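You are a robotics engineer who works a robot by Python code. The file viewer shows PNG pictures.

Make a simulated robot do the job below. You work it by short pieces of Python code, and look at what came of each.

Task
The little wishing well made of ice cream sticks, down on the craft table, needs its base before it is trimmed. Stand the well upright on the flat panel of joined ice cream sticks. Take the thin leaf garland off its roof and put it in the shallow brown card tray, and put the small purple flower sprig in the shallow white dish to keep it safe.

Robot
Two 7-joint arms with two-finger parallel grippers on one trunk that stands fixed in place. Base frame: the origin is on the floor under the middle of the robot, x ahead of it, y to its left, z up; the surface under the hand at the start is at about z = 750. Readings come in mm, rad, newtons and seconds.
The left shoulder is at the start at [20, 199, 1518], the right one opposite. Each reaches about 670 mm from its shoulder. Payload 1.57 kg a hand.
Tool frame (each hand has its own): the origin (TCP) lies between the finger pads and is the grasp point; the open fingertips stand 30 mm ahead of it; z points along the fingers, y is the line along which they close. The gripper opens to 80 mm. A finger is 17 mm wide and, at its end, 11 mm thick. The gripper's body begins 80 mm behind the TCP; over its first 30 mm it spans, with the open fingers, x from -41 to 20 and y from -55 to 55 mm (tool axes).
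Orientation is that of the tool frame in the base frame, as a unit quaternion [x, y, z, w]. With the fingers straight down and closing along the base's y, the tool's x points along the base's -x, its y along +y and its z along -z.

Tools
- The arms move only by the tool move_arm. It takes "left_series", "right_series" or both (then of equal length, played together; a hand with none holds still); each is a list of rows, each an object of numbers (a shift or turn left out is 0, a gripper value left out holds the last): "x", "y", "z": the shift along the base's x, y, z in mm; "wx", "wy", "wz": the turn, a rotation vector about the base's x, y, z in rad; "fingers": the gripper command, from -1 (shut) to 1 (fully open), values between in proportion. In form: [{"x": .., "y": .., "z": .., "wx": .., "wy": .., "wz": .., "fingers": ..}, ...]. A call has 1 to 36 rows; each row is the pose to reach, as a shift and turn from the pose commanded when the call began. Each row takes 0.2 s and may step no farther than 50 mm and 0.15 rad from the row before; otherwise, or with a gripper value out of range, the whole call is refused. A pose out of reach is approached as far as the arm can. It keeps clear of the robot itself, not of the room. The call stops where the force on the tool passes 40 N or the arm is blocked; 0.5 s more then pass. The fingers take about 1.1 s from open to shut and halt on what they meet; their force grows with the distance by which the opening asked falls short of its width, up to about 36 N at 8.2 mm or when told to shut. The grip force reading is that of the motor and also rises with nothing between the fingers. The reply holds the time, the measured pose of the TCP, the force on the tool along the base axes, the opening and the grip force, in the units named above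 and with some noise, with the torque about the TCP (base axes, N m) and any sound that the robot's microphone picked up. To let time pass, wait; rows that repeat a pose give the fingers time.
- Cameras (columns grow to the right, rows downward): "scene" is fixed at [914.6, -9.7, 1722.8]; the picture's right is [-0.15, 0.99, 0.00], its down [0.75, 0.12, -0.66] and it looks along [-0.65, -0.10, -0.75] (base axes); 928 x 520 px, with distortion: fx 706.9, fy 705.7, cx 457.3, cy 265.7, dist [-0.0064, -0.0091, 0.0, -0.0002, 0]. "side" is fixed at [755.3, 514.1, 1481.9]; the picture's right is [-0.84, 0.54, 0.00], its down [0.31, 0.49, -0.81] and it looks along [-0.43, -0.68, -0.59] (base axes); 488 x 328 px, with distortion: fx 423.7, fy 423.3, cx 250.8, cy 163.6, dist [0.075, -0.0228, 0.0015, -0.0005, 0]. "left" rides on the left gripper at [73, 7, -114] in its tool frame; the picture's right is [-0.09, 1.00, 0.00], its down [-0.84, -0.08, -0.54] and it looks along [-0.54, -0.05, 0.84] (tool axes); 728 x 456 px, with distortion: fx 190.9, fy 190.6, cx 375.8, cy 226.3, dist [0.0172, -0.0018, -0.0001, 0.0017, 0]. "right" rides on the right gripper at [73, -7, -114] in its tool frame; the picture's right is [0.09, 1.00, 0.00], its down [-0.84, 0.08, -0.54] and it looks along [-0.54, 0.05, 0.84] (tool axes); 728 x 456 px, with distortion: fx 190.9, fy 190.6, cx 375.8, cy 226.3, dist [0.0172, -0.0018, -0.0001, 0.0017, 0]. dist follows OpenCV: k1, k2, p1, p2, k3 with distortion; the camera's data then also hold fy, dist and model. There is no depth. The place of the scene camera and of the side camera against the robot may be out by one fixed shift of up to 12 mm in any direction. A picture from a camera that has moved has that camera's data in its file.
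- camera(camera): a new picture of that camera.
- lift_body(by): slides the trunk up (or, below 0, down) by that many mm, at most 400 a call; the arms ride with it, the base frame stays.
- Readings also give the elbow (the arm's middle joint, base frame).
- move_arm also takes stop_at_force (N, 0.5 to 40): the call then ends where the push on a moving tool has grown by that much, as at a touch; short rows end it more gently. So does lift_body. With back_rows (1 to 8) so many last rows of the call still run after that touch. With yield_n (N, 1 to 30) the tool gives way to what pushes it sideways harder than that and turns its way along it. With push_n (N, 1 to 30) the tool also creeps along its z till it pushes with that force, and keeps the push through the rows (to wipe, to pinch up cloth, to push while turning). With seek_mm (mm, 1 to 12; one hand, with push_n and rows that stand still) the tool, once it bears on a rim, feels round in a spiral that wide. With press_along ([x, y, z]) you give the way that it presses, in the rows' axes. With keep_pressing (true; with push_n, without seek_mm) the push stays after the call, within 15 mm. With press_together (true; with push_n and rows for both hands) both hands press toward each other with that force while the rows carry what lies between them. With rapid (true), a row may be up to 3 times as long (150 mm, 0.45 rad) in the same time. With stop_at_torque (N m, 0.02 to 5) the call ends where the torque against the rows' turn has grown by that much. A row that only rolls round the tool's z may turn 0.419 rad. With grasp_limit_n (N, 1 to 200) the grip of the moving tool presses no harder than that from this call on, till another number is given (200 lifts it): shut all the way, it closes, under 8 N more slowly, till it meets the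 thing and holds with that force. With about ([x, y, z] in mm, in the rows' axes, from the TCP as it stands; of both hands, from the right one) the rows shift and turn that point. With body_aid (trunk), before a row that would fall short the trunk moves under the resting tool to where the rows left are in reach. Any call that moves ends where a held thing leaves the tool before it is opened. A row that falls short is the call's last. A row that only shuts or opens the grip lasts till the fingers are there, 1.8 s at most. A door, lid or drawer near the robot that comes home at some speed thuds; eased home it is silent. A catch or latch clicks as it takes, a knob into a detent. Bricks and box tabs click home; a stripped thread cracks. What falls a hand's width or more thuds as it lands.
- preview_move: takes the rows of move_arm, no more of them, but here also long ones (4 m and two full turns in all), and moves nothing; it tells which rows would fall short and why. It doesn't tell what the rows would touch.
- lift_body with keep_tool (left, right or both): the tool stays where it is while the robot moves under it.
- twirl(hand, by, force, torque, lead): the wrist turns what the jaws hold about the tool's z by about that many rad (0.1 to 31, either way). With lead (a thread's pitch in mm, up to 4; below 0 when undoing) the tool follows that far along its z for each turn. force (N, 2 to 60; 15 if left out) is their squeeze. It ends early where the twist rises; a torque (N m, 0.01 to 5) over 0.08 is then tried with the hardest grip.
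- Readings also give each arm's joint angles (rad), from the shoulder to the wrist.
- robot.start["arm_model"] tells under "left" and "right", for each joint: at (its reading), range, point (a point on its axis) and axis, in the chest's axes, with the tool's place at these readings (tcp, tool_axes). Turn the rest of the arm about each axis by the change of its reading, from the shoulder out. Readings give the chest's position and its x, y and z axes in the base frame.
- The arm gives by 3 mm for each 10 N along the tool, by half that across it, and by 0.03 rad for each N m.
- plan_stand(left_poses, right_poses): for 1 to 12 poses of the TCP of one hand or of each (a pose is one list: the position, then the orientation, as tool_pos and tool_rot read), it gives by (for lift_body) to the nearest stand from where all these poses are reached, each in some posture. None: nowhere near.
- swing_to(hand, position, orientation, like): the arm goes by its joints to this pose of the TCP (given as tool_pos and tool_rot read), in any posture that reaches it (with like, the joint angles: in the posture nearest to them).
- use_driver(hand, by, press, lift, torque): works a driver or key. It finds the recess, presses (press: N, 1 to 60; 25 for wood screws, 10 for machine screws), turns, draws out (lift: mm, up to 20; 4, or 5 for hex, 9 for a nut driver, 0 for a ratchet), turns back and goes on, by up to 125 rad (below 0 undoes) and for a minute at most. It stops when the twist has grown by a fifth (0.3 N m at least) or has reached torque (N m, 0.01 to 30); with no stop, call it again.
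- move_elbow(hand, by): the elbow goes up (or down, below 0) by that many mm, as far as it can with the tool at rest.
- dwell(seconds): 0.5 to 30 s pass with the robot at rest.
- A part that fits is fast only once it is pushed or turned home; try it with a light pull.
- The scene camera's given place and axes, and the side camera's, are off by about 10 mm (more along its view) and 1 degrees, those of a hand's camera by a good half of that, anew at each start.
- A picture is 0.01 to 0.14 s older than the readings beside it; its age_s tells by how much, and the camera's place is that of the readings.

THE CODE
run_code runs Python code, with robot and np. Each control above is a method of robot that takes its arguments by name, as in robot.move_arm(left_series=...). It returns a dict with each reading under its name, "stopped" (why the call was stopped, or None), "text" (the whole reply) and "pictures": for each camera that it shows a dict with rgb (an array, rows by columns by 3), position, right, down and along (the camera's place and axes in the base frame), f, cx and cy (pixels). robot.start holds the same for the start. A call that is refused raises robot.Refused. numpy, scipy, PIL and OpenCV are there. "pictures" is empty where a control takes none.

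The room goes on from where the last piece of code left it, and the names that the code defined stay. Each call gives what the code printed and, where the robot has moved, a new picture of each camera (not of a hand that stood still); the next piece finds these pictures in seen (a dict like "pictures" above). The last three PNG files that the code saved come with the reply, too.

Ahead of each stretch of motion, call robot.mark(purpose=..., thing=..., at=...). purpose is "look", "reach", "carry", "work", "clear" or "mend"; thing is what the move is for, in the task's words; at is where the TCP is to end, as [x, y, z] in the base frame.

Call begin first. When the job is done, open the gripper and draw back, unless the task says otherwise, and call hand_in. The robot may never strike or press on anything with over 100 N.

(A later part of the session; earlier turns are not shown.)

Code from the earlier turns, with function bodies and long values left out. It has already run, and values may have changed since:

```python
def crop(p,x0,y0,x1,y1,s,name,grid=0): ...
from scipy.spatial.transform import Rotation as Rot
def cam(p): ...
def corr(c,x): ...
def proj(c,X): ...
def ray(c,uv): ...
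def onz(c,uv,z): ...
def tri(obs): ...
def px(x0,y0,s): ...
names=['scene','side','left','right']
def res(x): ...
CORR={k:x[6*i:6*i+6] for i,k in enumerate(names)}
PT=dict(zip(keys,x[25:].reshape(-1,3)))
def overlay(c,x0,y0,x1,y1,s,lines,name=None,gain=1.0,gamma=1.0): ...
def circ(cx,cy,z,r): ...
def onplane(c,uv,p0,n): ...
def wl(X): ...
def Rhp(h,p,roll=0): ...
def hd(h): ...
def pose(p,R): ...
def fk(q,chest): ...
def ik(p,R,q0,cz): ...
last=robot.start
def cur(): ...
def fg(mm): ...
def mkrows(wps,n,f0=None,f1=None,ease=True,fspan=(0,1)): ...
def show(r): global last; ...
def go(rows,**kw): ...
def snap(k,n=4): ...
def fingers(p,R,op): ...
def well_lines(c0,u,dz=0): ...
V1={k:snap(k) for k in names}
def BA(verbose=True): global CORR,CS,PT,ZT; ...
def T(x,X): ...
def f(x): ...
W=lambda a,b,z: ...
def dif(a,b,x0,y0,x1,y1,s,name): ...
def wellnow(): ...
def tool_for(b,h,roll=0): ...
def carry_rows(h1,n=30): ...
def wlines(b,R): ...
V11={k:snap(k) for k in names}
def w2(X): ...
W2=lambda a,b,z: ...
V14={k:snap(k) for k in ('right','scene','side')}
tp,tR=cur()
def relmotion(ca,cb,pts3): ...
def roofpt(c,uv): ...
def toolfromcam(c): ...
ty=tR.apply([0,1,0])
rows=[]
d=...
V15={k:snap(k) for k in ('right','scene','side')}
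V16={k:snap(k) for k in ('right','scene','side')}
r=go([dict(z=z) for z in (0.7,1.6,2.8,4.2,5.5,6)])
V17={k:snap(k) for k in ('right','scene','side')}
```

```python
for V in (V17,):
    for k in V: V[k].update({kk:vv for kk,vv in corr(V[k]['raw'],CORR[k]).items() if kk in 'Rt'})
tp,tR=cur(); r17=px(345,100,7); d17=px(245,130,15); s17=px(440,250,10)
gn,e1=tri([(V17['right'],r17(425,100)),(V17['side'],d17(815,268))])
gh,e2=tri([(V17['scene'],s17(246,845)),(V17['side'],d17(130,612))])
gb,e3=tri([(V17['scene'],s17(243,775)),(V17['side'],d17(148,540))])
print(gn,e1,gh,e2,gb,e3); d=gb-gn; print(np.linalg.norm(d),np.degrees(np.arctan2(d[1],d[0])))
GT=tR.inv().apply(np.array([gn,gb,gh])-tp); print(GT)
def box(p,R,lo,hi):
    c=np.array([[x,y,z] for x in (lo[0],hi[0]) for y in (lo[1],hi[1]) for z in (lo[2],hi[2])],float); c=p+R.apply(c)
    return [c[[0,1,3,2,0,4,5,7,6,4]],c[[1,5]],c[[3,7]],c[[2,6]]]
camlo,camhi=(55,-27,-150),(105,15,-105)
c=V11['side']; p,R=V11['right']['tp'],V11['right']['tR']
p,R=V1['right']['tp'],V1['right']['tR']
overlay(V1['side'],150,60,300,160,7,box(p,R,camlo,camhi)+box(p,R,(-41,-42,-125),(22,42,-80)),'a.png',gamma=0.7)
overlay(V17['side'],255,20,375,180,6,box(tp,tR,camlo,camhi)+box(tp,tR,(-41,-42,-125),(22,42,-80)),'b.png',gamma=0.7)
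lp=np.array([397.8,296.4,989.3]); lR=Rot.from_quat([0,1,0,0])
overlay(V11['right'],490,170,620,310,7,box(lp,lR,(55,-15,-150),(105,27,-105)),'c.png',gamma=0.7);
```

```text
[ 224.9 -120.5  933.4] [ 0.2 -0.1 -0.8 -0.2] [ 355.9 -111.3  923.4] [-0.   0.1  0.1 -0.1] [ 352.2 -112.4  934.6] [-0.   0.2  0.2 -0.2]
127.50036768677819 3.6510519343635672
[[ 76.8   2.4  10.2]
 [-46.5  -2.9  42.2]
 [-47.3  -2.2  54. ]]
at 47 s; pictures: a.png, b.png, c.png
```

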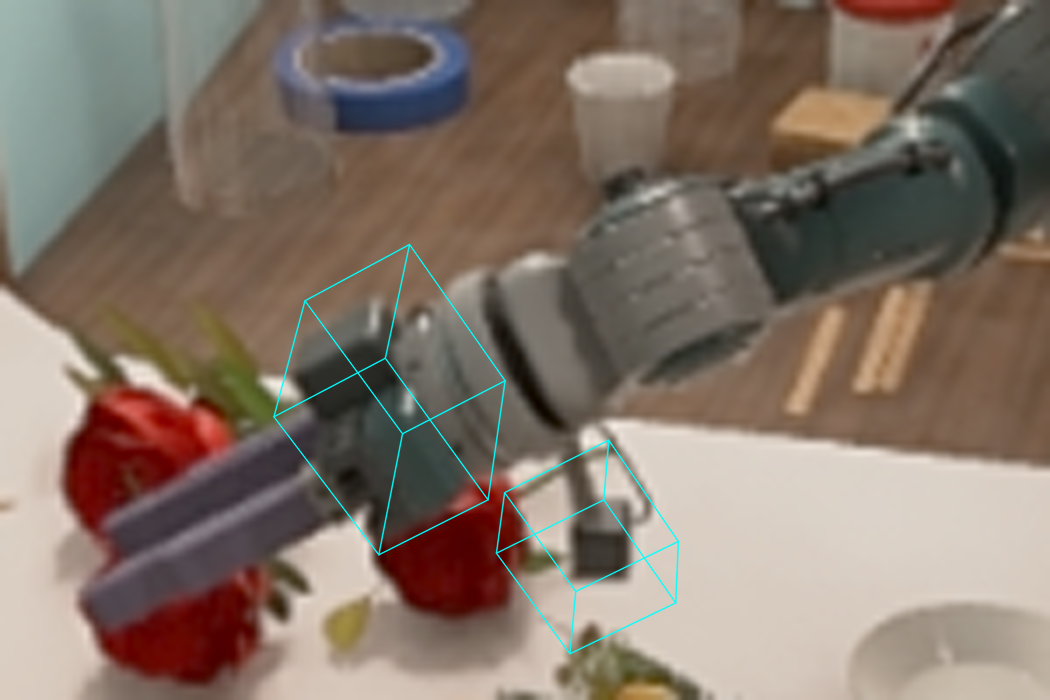

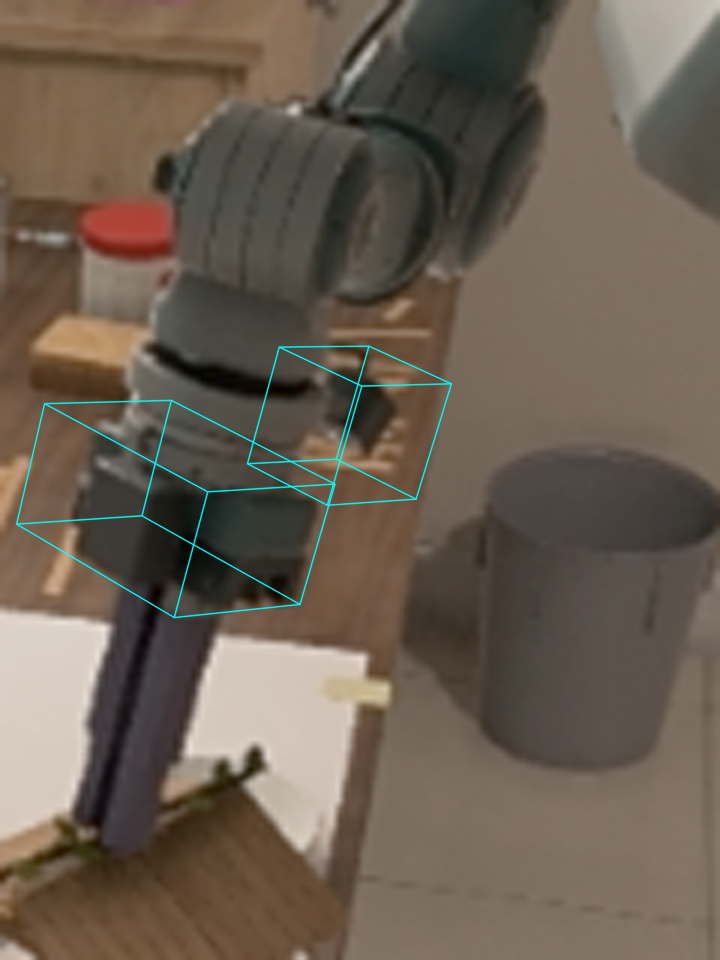

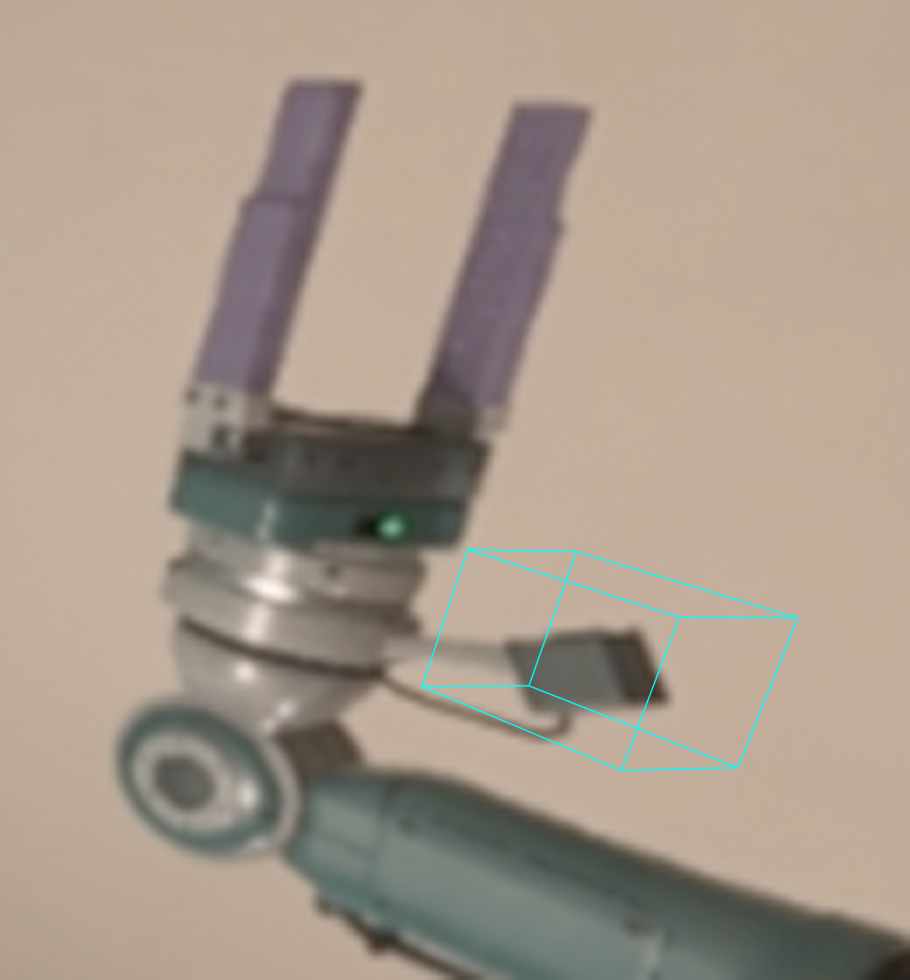

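```python
TC=np.array([PT[k] for k in ('TA','TB','TC','TD')]); print(TC); tc=TC.mean(0)
e1=TC[2]-TC[1]+TC[3]-TC[0]; e1[2]=0; print(np.linalg.norm(e1)/2,np.degrees(np.arctan2(e1[1],e1[0]))); e1/=np.linalg.norm(e1); e2=np.array([-e1[1],e1[0],0]); print((TC-tc)@e1,(TC-tc)@e2)
WP=np.array([W2(a,b,(925 if abs(b)<6 else 923-0.51*abs(b))) for a in np.linspace(-64,63,14) for b in np.linspace(-66,66,15)]+[W2(43*np.cos(t),43*np.sin(t),z) for t in np.linspace(0,6.28,24) for z in (755,790,828)])
def dbox(p,R,lo,hi):
    Q=R.inv().apply(WP-p); return np.linalg.norm(np.maximum(0,np.maximum(np.array(lo)-Q,Q-np.array(hi))),axis=1).min()
def dseg(a,b):
    t=np.clip((WP-a)@(b-a)/((b-a)@(b-a)),0,1); return np.linalg.norm(WP-a-t[:,None]*(b-a),axis=1).min()
def clear(p,R,el):
    w=p+R.apply([0,0,-210])
    return dict(cam=round(dbox(p,R,(30,-22,-150),(92,10,-108))),body=round(dbox(p,R,(-41,-45,-125),(22,45,-80))),fing=round(dbox(p,R,(-10,-30,-80),(10,30,30))),wrist=round(dseg(p+R.apply([0,0,-130]),w)-42),fore=round(dseg(w,el)-42))
def traypose(h,roll,zmin=753.5):
    R=Rhp(h,75,roll); G=R.apply(GT); mid=(G[0]+G[2])/2
    p=np.r_[tc[:2]-mid[:2],zmin-G[:,2].min()]; return p,R
q0=np.array(last['right_joint angles'])
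for h,roll in ((12,0),(8,10),(78,0),(82,0),(82,-6),(82,-12),(82,-18)):
    p,R=traypose(h,roll); G=p+R.apply(GT)-tc
    for cz in (1230,1200,1170):
        q,e,el=ik(p,R,q0,cz); print(h,roll,cz,p,q.round(2).tolist(),round(e,1),el,clear(p,R,el),(G@e1),(G@e2))
```

```text
[[345.  -17.2 772. ]
 [420.2 -93.2 770.3]
 [517.9   2.9 768.8]
 [439.1  79.6 766.3]]
136.02932769820404 45.18012807580579
[-67.5 -68.5  68.6  67.4] [ 53.5 -53.5 -55.   55. ]
12 0 1230 [436.4  -5.8 793.4] [0.87, -0.33, -0.55, 0.28, 0.14, -0.92, 0.34] 4.6 [ 204.  -108.6 1103.8] {'cam': 0, 'body': 49, 'fing': 75, 'wrist': 34, 'fore': 72} [-53.7  50.1  53.7] [ 37.8 -36.3 -37.8]
12 0 1200 [436.4  -5.8 793.4] [0.78, -0.26, -0.57, 0.63, 0.14, -1.18, 0.36] 0.5 [ 196.  -123.7 1054.1] {'cam': 0, 'body': 49, 'fing': 75, 'wrist': 34, 'fore': 66} [-53.7  50.1  53.7] [ 37.8 -36.3 -37.8]
12 0 1170 [436.4  -5.8 793.4] [0.75, -0.22, -0.57, 0.84, 0.14, -1.35, 0.37] 0.3 [ 193.4 -131.9 1017.2] {'cam': 0, 'body': 49, 'fing': 75, 'wrist': 34, 'fore': 48} [-53.7  50.1  53.7] [ 37.8 -36.3 -37.8]
8 10 1230 [437.3 -12.2 793.2] [0.79, -0.23, -0.45, 0.46, 0.28, -0.96, 0.26] 1.0 [ 200.3 -133.7 1084.5] {'cam': 0, 'body': 46, 'fing': 74, 'wrist': 28, 'fore': 50} [-51.4  46.8  51.4] [ 40.7 -40.5 -40.7]
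8 10 1200 [437.3 -12.2 793.2] [0.71, -0.17, -0.47, 0.77, 0.27, -1.18, 0.32] 0.3 [ 190.1 -145.7 1038.3] {'cam': 0, 'body': 46, 'fing': 74, 'wrist': 28, 'fore': 43} [-51.4  46.8  51.4] [ 40.7 -40.5 -40.7]
8 10 1170 [437.3 -12.2 793.2] [0.69, -0.15, -0.47, 0.95, 0.27, -1.33, 0.35] 0.2 [ 188.  -151.2 1004.4] {'cam': 0, 'body': 46, 'fing': 74, 'wrist': 28, 'fore': 34} [-51.4  46.8  51.4] [ 40.7 -40.5 -40.7]
78 0 1230 [431.8  -1.2 793.4] [0.92, -0.26, -0.43, 0.24, 0.45, -0.99, -1.09] 17.5 [ 215.7 -127.6 1109.5] {'cam': 41, 'body': 37, 'fing': 63, 'wrist': 46, 'fore': 63} [-56.4  53.5  56.4] [-33.6  31.   33.6]
78 0 1200 [431.8  -1.2 793.4] [0.97, -0.26, -0.43, 0.27, 0.46, -1.1, -1.07] 6.9 [ 221.8 -126.8 1090.5] {'cam': 41, 'body': 37, 'fing': 63, 'wrist': 46, 'fore': 61} [-56.4  53.5  56.4] [-33.6  31.   33.6]
78 0 1170 [431.8  -1.2 793.4] [0.94, -0.21, -0.5, 0.5, 0.5, -1.28, -0.98] 1.0 [ 220.  -136.7 1051.5] {'cam': 41, 'body': 37, 'fing': 63, 'wrist': 46, 'fore': 51} [-56.4  53.5  56.4] [-33.6  31.   33.6]
82 0 1230 [431.4  -1.1 793.4] [0.92, -0.25, -0.43, 0.24, 0.46, -1.0, -1.16] 19.4 [ 216.2 -128.1 1110. ] {'cam': 49, 'body': 39, 'fing': 63, 'wrist': 48, 'fore': 64} [-53.9  51.2  53.9] [-37.5  34.7  37.5]
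82 0 1200 [431.4  -1.1 793.4] [0.98, -0.26, -0.42, 0.26, 0.47, -1.11, -1.14] 8.8 [ 222.6 -127.1 1091.7] {'cam': 49, 'body': 39, 'fing': 63, 'wrist': 48, 'fore': 62} [-53.9  51.2  53.9] [-37.5  34.7  37.5]
82 0 1170 [431.4  -1.1 793.4] [0.97, -0.23, -0.47, 0.43, 0.5, -1.26, -1.08] 1.4 [ 223.3 -133.2 1059.2] {'cam': 49, 'body': 39, 'fing': 63, 'wrist': 48, 'fore': 54} [-53.9  51.2  53.9] [-37.5  34.7  37.5]
82 -6 1230 [427.8  -0.6 792.9] [0.89, -0.26, -0.48, 0.28, 0.44, -0.95, -1.13] 5.7 [ 211.2 -125.8 1103.5] {'cam': 33, 'body': 25, 'fing': 56, 'wrist': 33, 'fore': 57} [-54.2  50.8  54.2] [-37.1  35.2  37.1]
82 -6 1200 [427.8  -0.6 792.9] [0.82, -0.18, -0.59, 0.6, 0.49, -1.16, -1.01] 0.7 [ 205.4 -142.8 1057.2] {'cam': 33, 'body': 25, 'fing': 56, 'wrist': 33, 'fore': 49} [-54.2  50.8  54.2] [-37.1  35.2  37.1]
82 -6 1170 [427.8  -0.6 792.9] [0.8, -0.12, -0.63, 0.82, 0.51, -1.32, -0.93] 0.4 [ 204.1 -155.8 1021.2] {'cam': 33, 'body': 25, 'fing': 56, 'wrist': 33, 'fore': 40} [-54.2  50.8  54.2] [-37.1  35.2  37.1]
82 -12 1230 [424.3  -0.1 792.1] [0.73, -0.15, -0.69, 0.64, 0.44, -1.0, -0.96] 0.6 [ 190.6 -146.5 1068.6] {'cam': 18, 'body': 10, 'fing': 51, 'wrist': 18, 'fore': 47} [-54.5  50.4  54.5] [-36.7  35.7  36.7]
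82 -12 1200 [424.3  -0.1 792.1] [0.71, -0.08, -0.73, 0.88, 0.46, -1.16, -0.87] 0.3 [ 188.6 -162.7 1032.1] {'cam': 18, 'body': 10, 'fing': 51, 'wrist': 18, 'fore': 42} [-54.5  50.4  54.5] [-36.7  35.7  36.7]
82 -12 1170 [424.3  -0.1 792.1] [0.71, -0.04, -0.74, 1.04, 0.48, -1.29, -0.82] 0.2 [ 190.6 -172.3 1002.3] {'cam': 18, 'body': 10, 'fing': 51, 'wrist': 18, 'fore': 30} [-54.5  50.4  54.5] [-36.7  35.7  36.7]
82 -18 1230 [420.8   0.4 790.7] [0.64, -0.06, -0.83, 0.86, 0.39, -0.97, -0.8] 0.3 [ 175.7 -165.  1049.7] {'cam': 10, 'body': 2, 'fing': 49, 'wrist': 4, 'fore': 41} [-54.8  50.   54.8] [-36.3  36.3  36.3]
82 -18 1200 [420.8   0.4 790.7] [0.64, -0.01, -0.84, 1.05, 0.4, -1.12, -0.75] 0.2 [ 176.3 -178.1 1018.2] {'cam': 10, 'body': 2, 'fing': 49, 'wrist': 4, 'fore': 34} [-54.8  50.   54.8] [-36.3  36.3  36.3]
82 -18 1170 [420.8   0.4 790.7] [0.65, 0.03, -0.83, 1.2, 0.41, -1.25, -0.72] 0.2 [ 179.5 -186.2  990.2] {'cam': 10, 'body': 2, 'fing': 49, 'wrist': 4, 'fore': 20} [-54.8  50.   54.8] [-36.3  36.3  36.3]
at 47 s; pictures: none, as the robot has not moved
```

```python
Rt=Rhp(81,73.5,-3.5); G=Rt.apply(GT); mid=(G[0]+G[2])/2
pt=np.r_[tc[:2]-mid[:2],753.5-G[:,2].min()]; print(pt,pt+G)
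q,e,el=ik(pt,Rt,q0,1179); print(q.round(2).tolist(),e,el)
for dz in (0,20,40,60,100,140): print(dz,clear(pt+[0,0,dz],Rt,el+[0,0,dz]))
tp,tR=cur()
rowsT=mkrows([(tp+[6,3,16],tR),(pt+[0,0,185],Rt)],18)
lastr=dict(rowsT[-1]); lastr['z']-=23
print(robot.preview_move(right_series=rowsT+[lastr])['text'])
```

```text
[429.3  -1.7 791.6] [[417.8 -71.5 760. ]
 [442.6  53.5 764.6]
 [443.3  57.5 753.5]]
[0.84, -0.15, -0.56, 0.67, 0.53, -1.26, -1.0] 0.5641179841342859 [ 209.  -148.9 1038.7]
0 {'cam': 36, 'body': 28, 'fing': 58, 'wrist': 37, 'fore': 42}
20 {'cam': 38, 'body': 32, 'fing': 53, 'wrist': 43, 'fore': 61}
40 {'cam': 41, 'body': 35, 'fing': 54, 'wrist': 53, 'fore': 80}
60 {'cam': 44, 'body': 43, 'fing': 58, 'wrist': 64, 'fore': 99}
100 {'cam': 62, 'body': 71, 'fing': 67, 'wrist': 90, 'fore': 138}
140 {'cam': 95, 'body': 104, 'fing': 76, 'wrist': 121, 'fore': 177}
every row is in reach
at 47 s; pictures: scene, side
```

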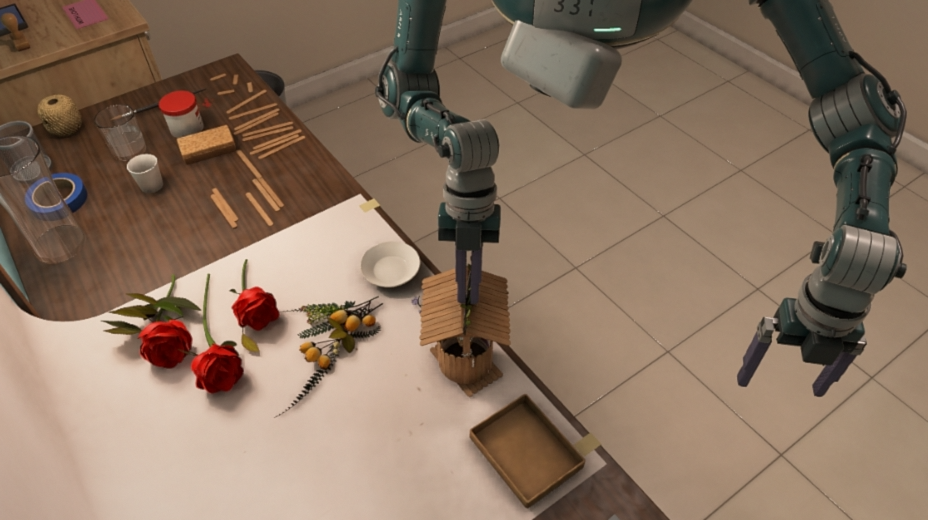

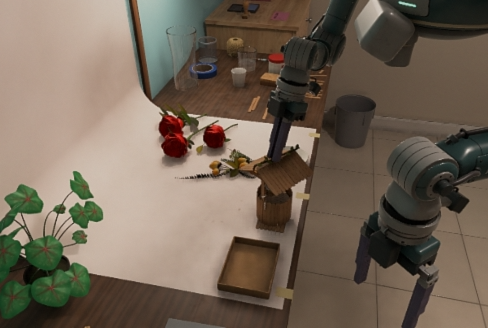

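```python
robot.mark(purpose='carry',thing='leaf garland',at=[float(a) for a in pt])
r=go(rowsT)
tp,tR=cur(); el=np.array(r['right_elbow']); cl=clear(tp-[0,0,185],tR,el-[0,0,165]); print(el,cl)
if not r['stopped'] and min(cl.values())>20 and r['right_opening']>3 and np.linalg.norm(tp-pt-[0,0,185])<6:
    r=show(robot.lift_body(by=-160))
V18={k:snap(k) for k in names}
tp,tR=cur(); gl=[tp+tR.apply(GT)]
overlay(V18['scene'],440,370,620,520,6,gl,'a.png')
overlay(V18['side'],200,210,310,310,9,gl,'b.png',gamma=0.7)
overlay(V18['left'],0,110,230,310,5,gl,'c.png',gamma=0.7);
```

```text
stopped None t 50.7 pos [428.7, -0.9, 977.9] rot [-0.645, 0.75, 0.073, 0.128] F [0.8, 0.0, 0.4] T [0.02, 0.04, 0.03] open 6.4 gf 14.0 q [0.878, -0.063, -0.752, 0.799, 0.707, -1.318, -0.883] chest [-0.1, -0.6, 1343.9] {}
[ 215.8 -165.6 1206.7] {'cam': 36, 'body': 29, 'fing': 58, 'wrist': 37, 'fore': 42}
stopped None t 53.2 pos [427.8, -2.8, 817.4] rot [-0.644, 0.751, 0.072, 0.128] F [0.0, -0.1, -0.1] T [0.01, -0.01, -0.01] open 6.4 gf 14.1 q [0.878, -0.059, -0.756, 0.806, 0.709, -1.321, -0.878] chest [0.3, 0.7, 1183.2] {}
at 53 s; pictures: scene, right, left, side, a.png, b.png, c.png
```

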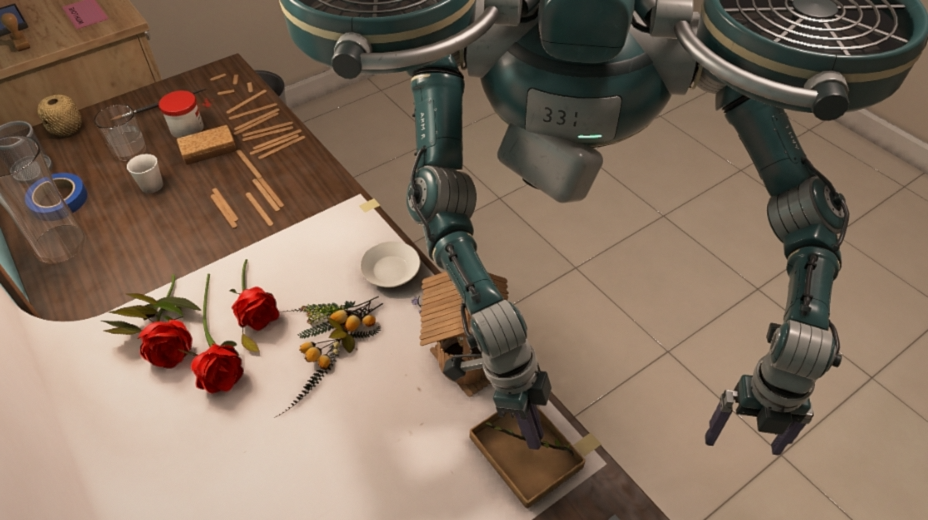

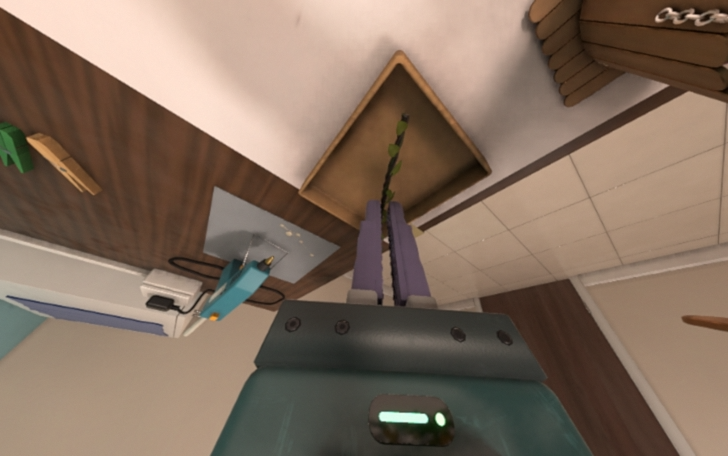

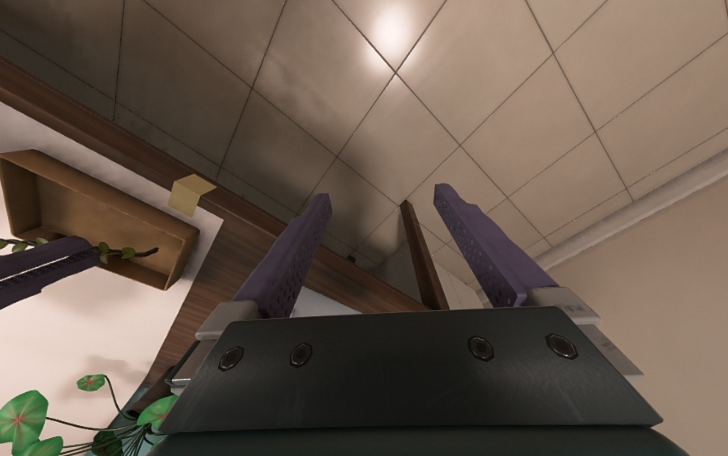

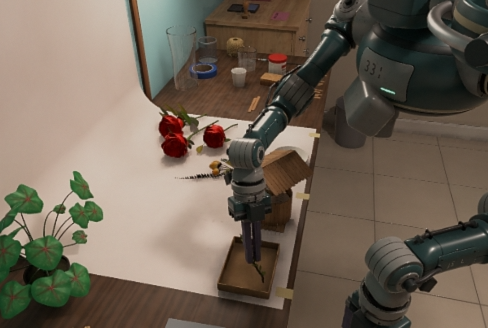

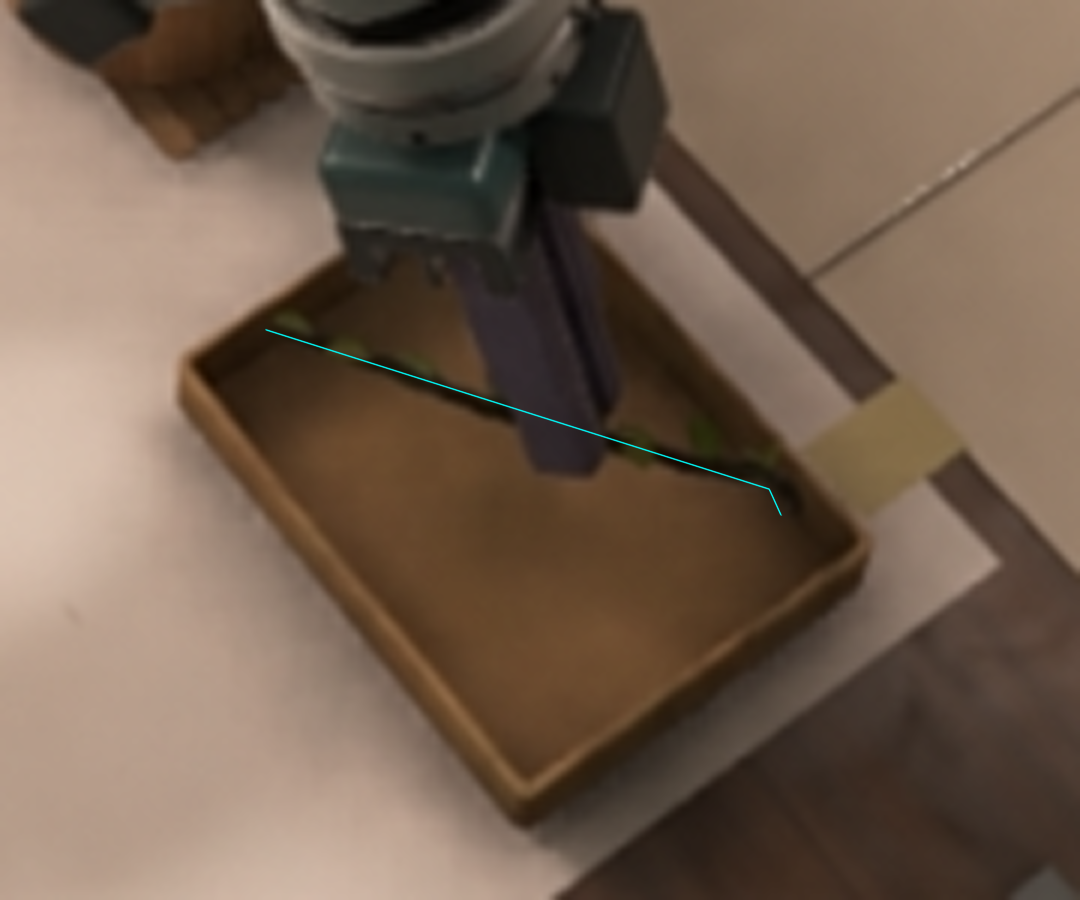

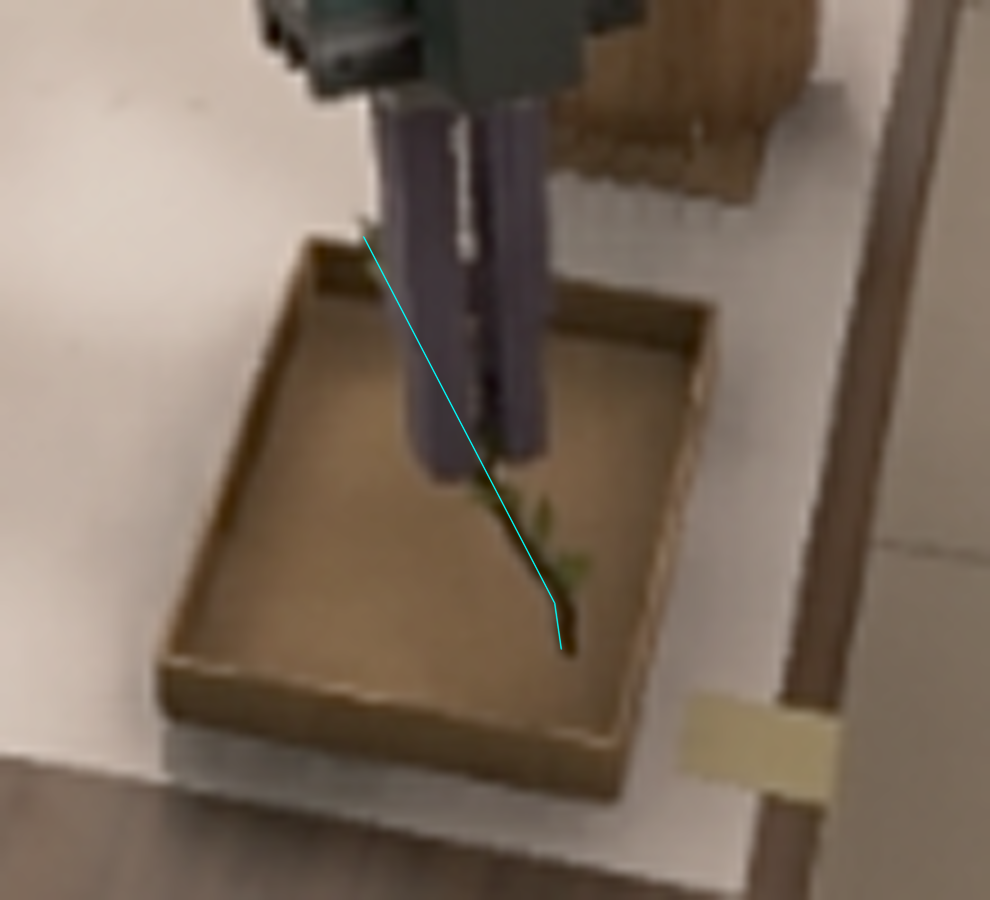

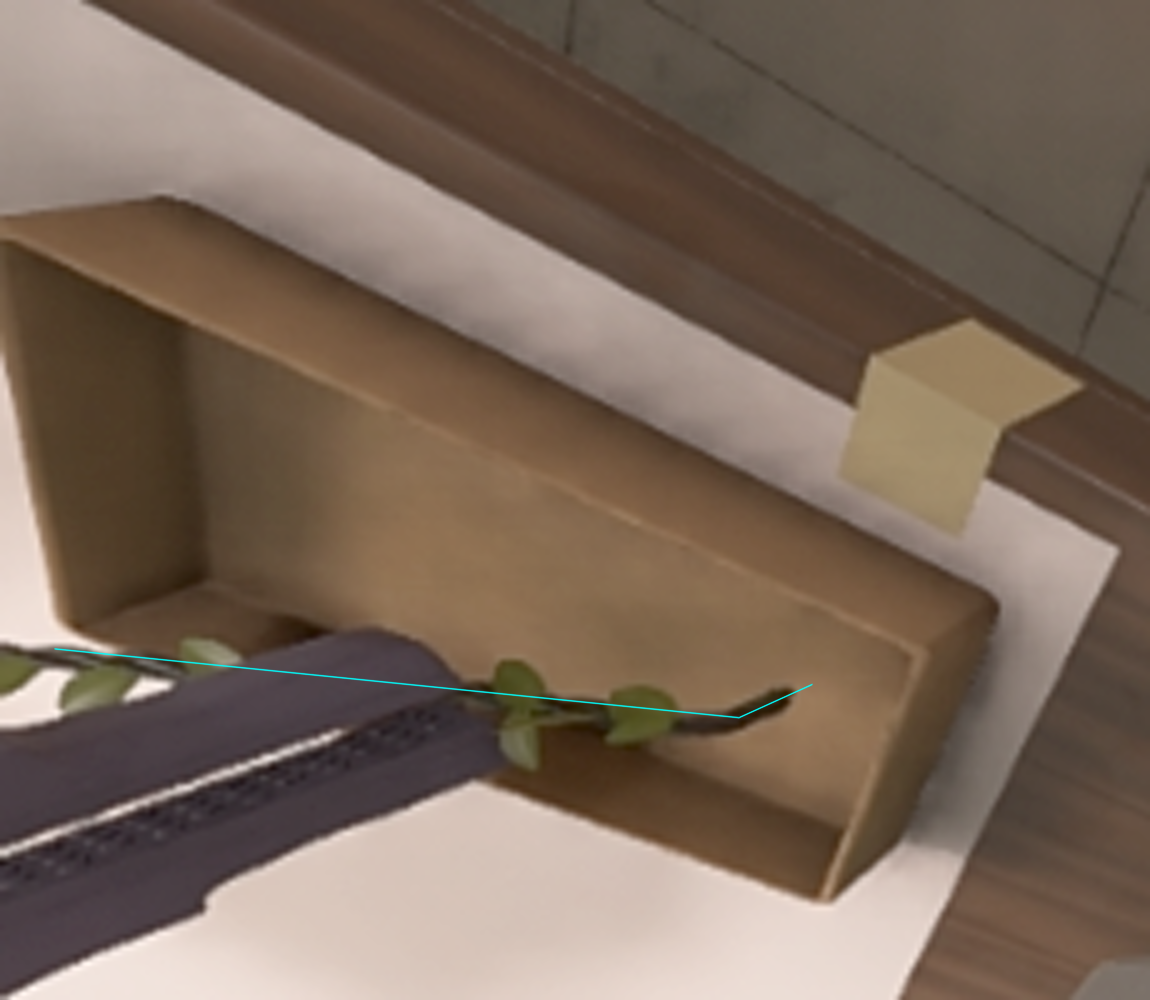

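```python
r=go(mkrows([(tp+[2,0,-27],None)],8),stop_at_force=2.0)
V19={k:snap(k) for k in names}
tp,tR=cur(); print(tp+tR.apply(GT),clear(tp,tR,np.array(r['right_elbow'])))
overlay(V19['scene'],440,370,620,520,6,[],'a.png')
overlay(V19['side'],200,210,310,310,9,[],'b.png',gamma=0.7)
overlay(V19['left'],0,110,230,310,5,[],'c.png',gamma=0.7);
```

```text
stopped None t 55.1 pos [430.5, -2.5, 792.1] rot [-0.644, 0.751, 0.072, 0.128] F [-0.4, 0.8, 0.3] T [-0.02, 0.0, -0.03] open 6.4 gf 13.8 q [0.901, -0.122, -0.749, 0.585, 0.716, -1.185, -0.974] chest [0.3, 0.7, 1183.1] {}
[[418.6 -72.2 760.4]
 [443.9  52.7 765.1]
 [444.6  56.8 754.1]] {'cam': 37, 'body': 30, 'fing': 59, 'wrist': 38, 'fore': 45}
at 55 s; pictures: scene, right, side, a.png, b.png, c.png
```

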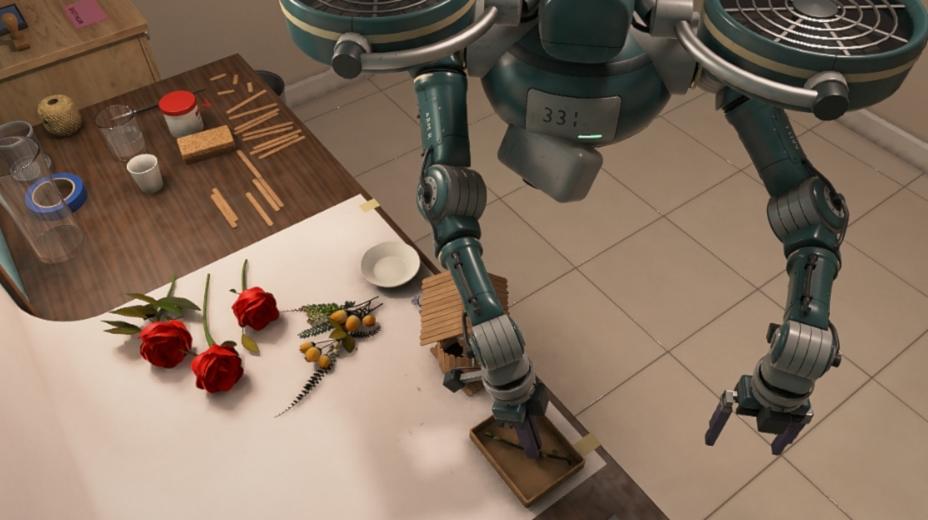

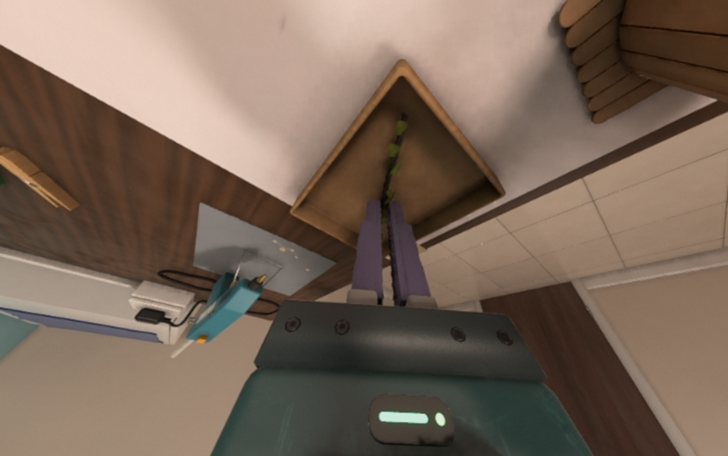

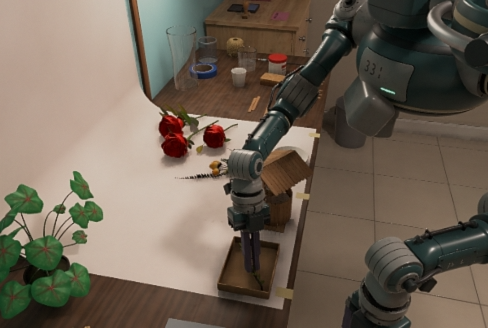

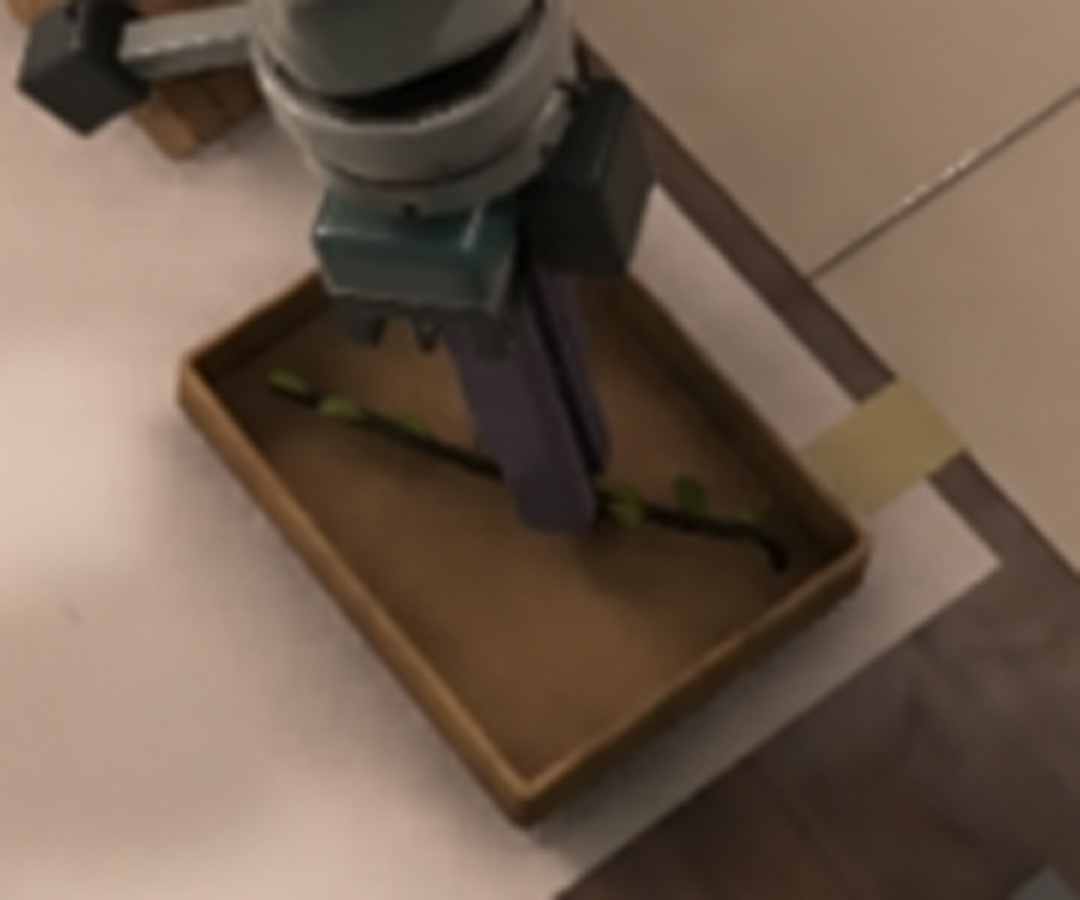

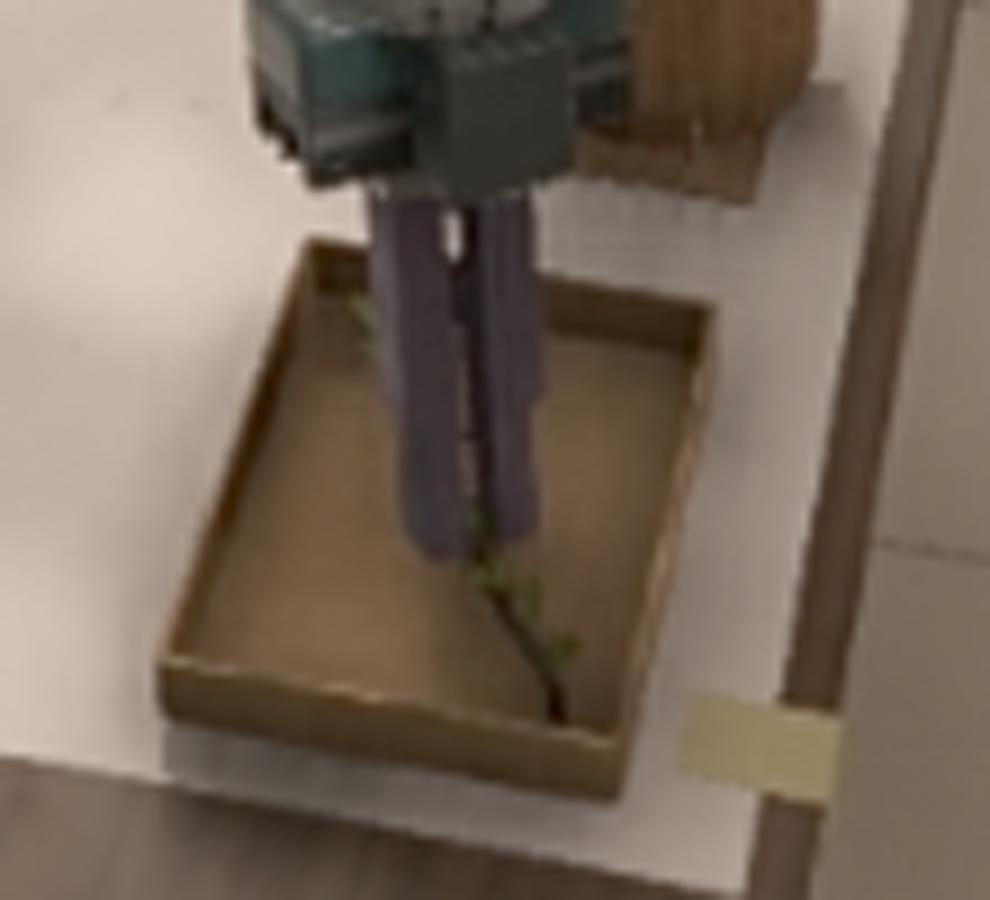

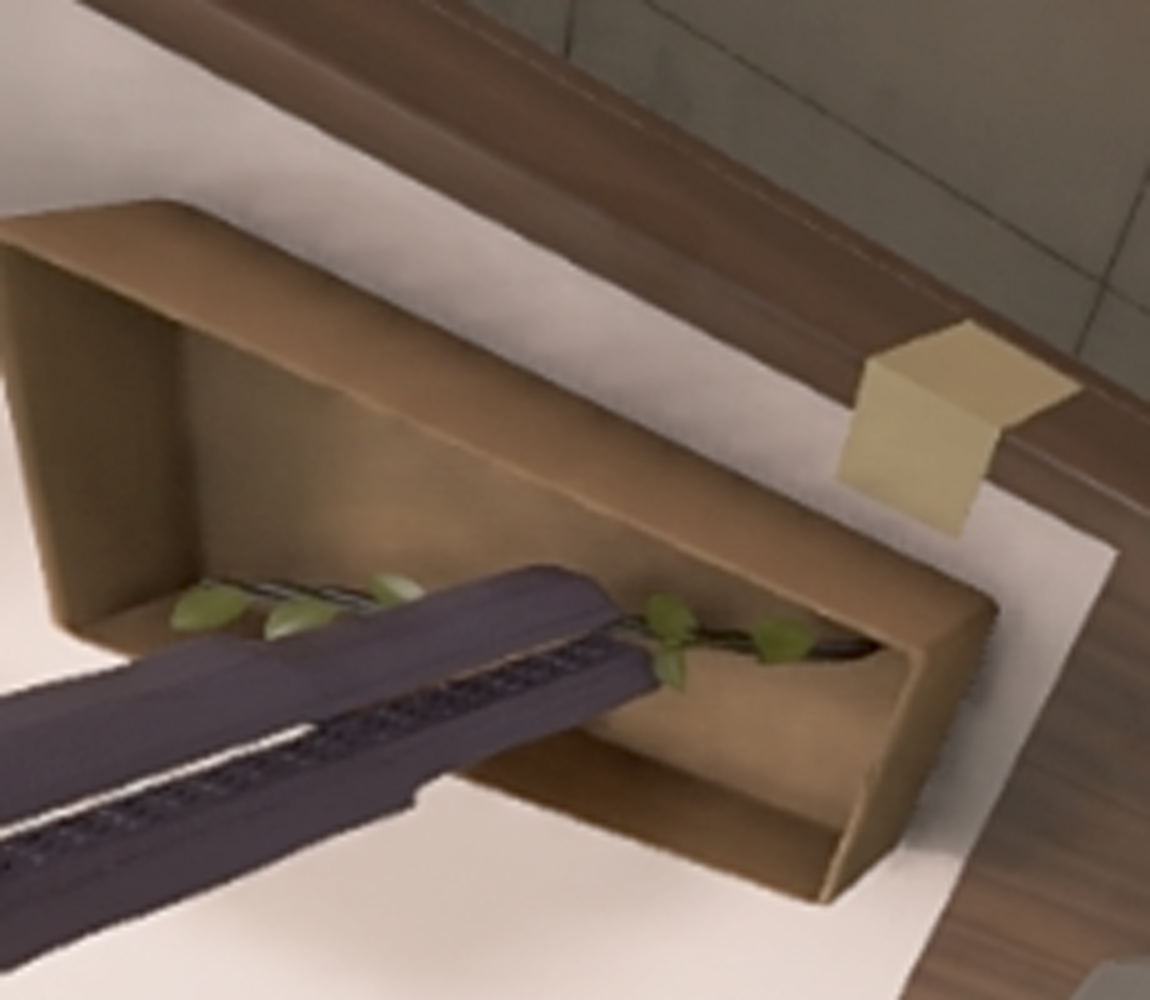

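```python
tp,tR=cur()
robot.mark(purpose='clear',thing='leaf garland',at=[float(a) for a in tp+[0,0,185]])
r=go([dict(fingers=fg(34))]+[dict(z=z) for z in (3,12,24,32,35)])
V20={k:snap(k) for k in names}
overlay(V20['scene'],440,370,620,520,6,[],'a.png')
overlay(V20['right'],280,40,520,270,4,[],'b.png',gamma=0.7)
if not r['stopped']: r=show(robot.lift_body(by=150))
```

```text
stopped None t 57.4 pos [430.5, -2.5, 826.8] rot [-0.644, 0.751, 0.072, 0.128] F [-0.1, -0.1, 0.0] T [-0.03, 0.03, 0.01] open 34.3 gf 0.1 q [0.887, -0.056, -0.747, 0.827, 0.707, -1.346, -0.871] chest [0.3, 0.7, 1183.1] {}
stopped None t 59.9 pos [430.2, -2.9, 975.4] rot [-0.644, 0.751, 0.073, 0.128] F [0.2, -0.3, -0.4] T [0.0, -0.01, -0.01] open 34.3 gf 0.0 q [0.888, -0.056, -0.752, 0.82, 0.714, -1.34, -0.873] chest [0.6, 0.1, 1331.3] {}
at 60 s; pictures: scene, right, left, side, a.png, b.png
```

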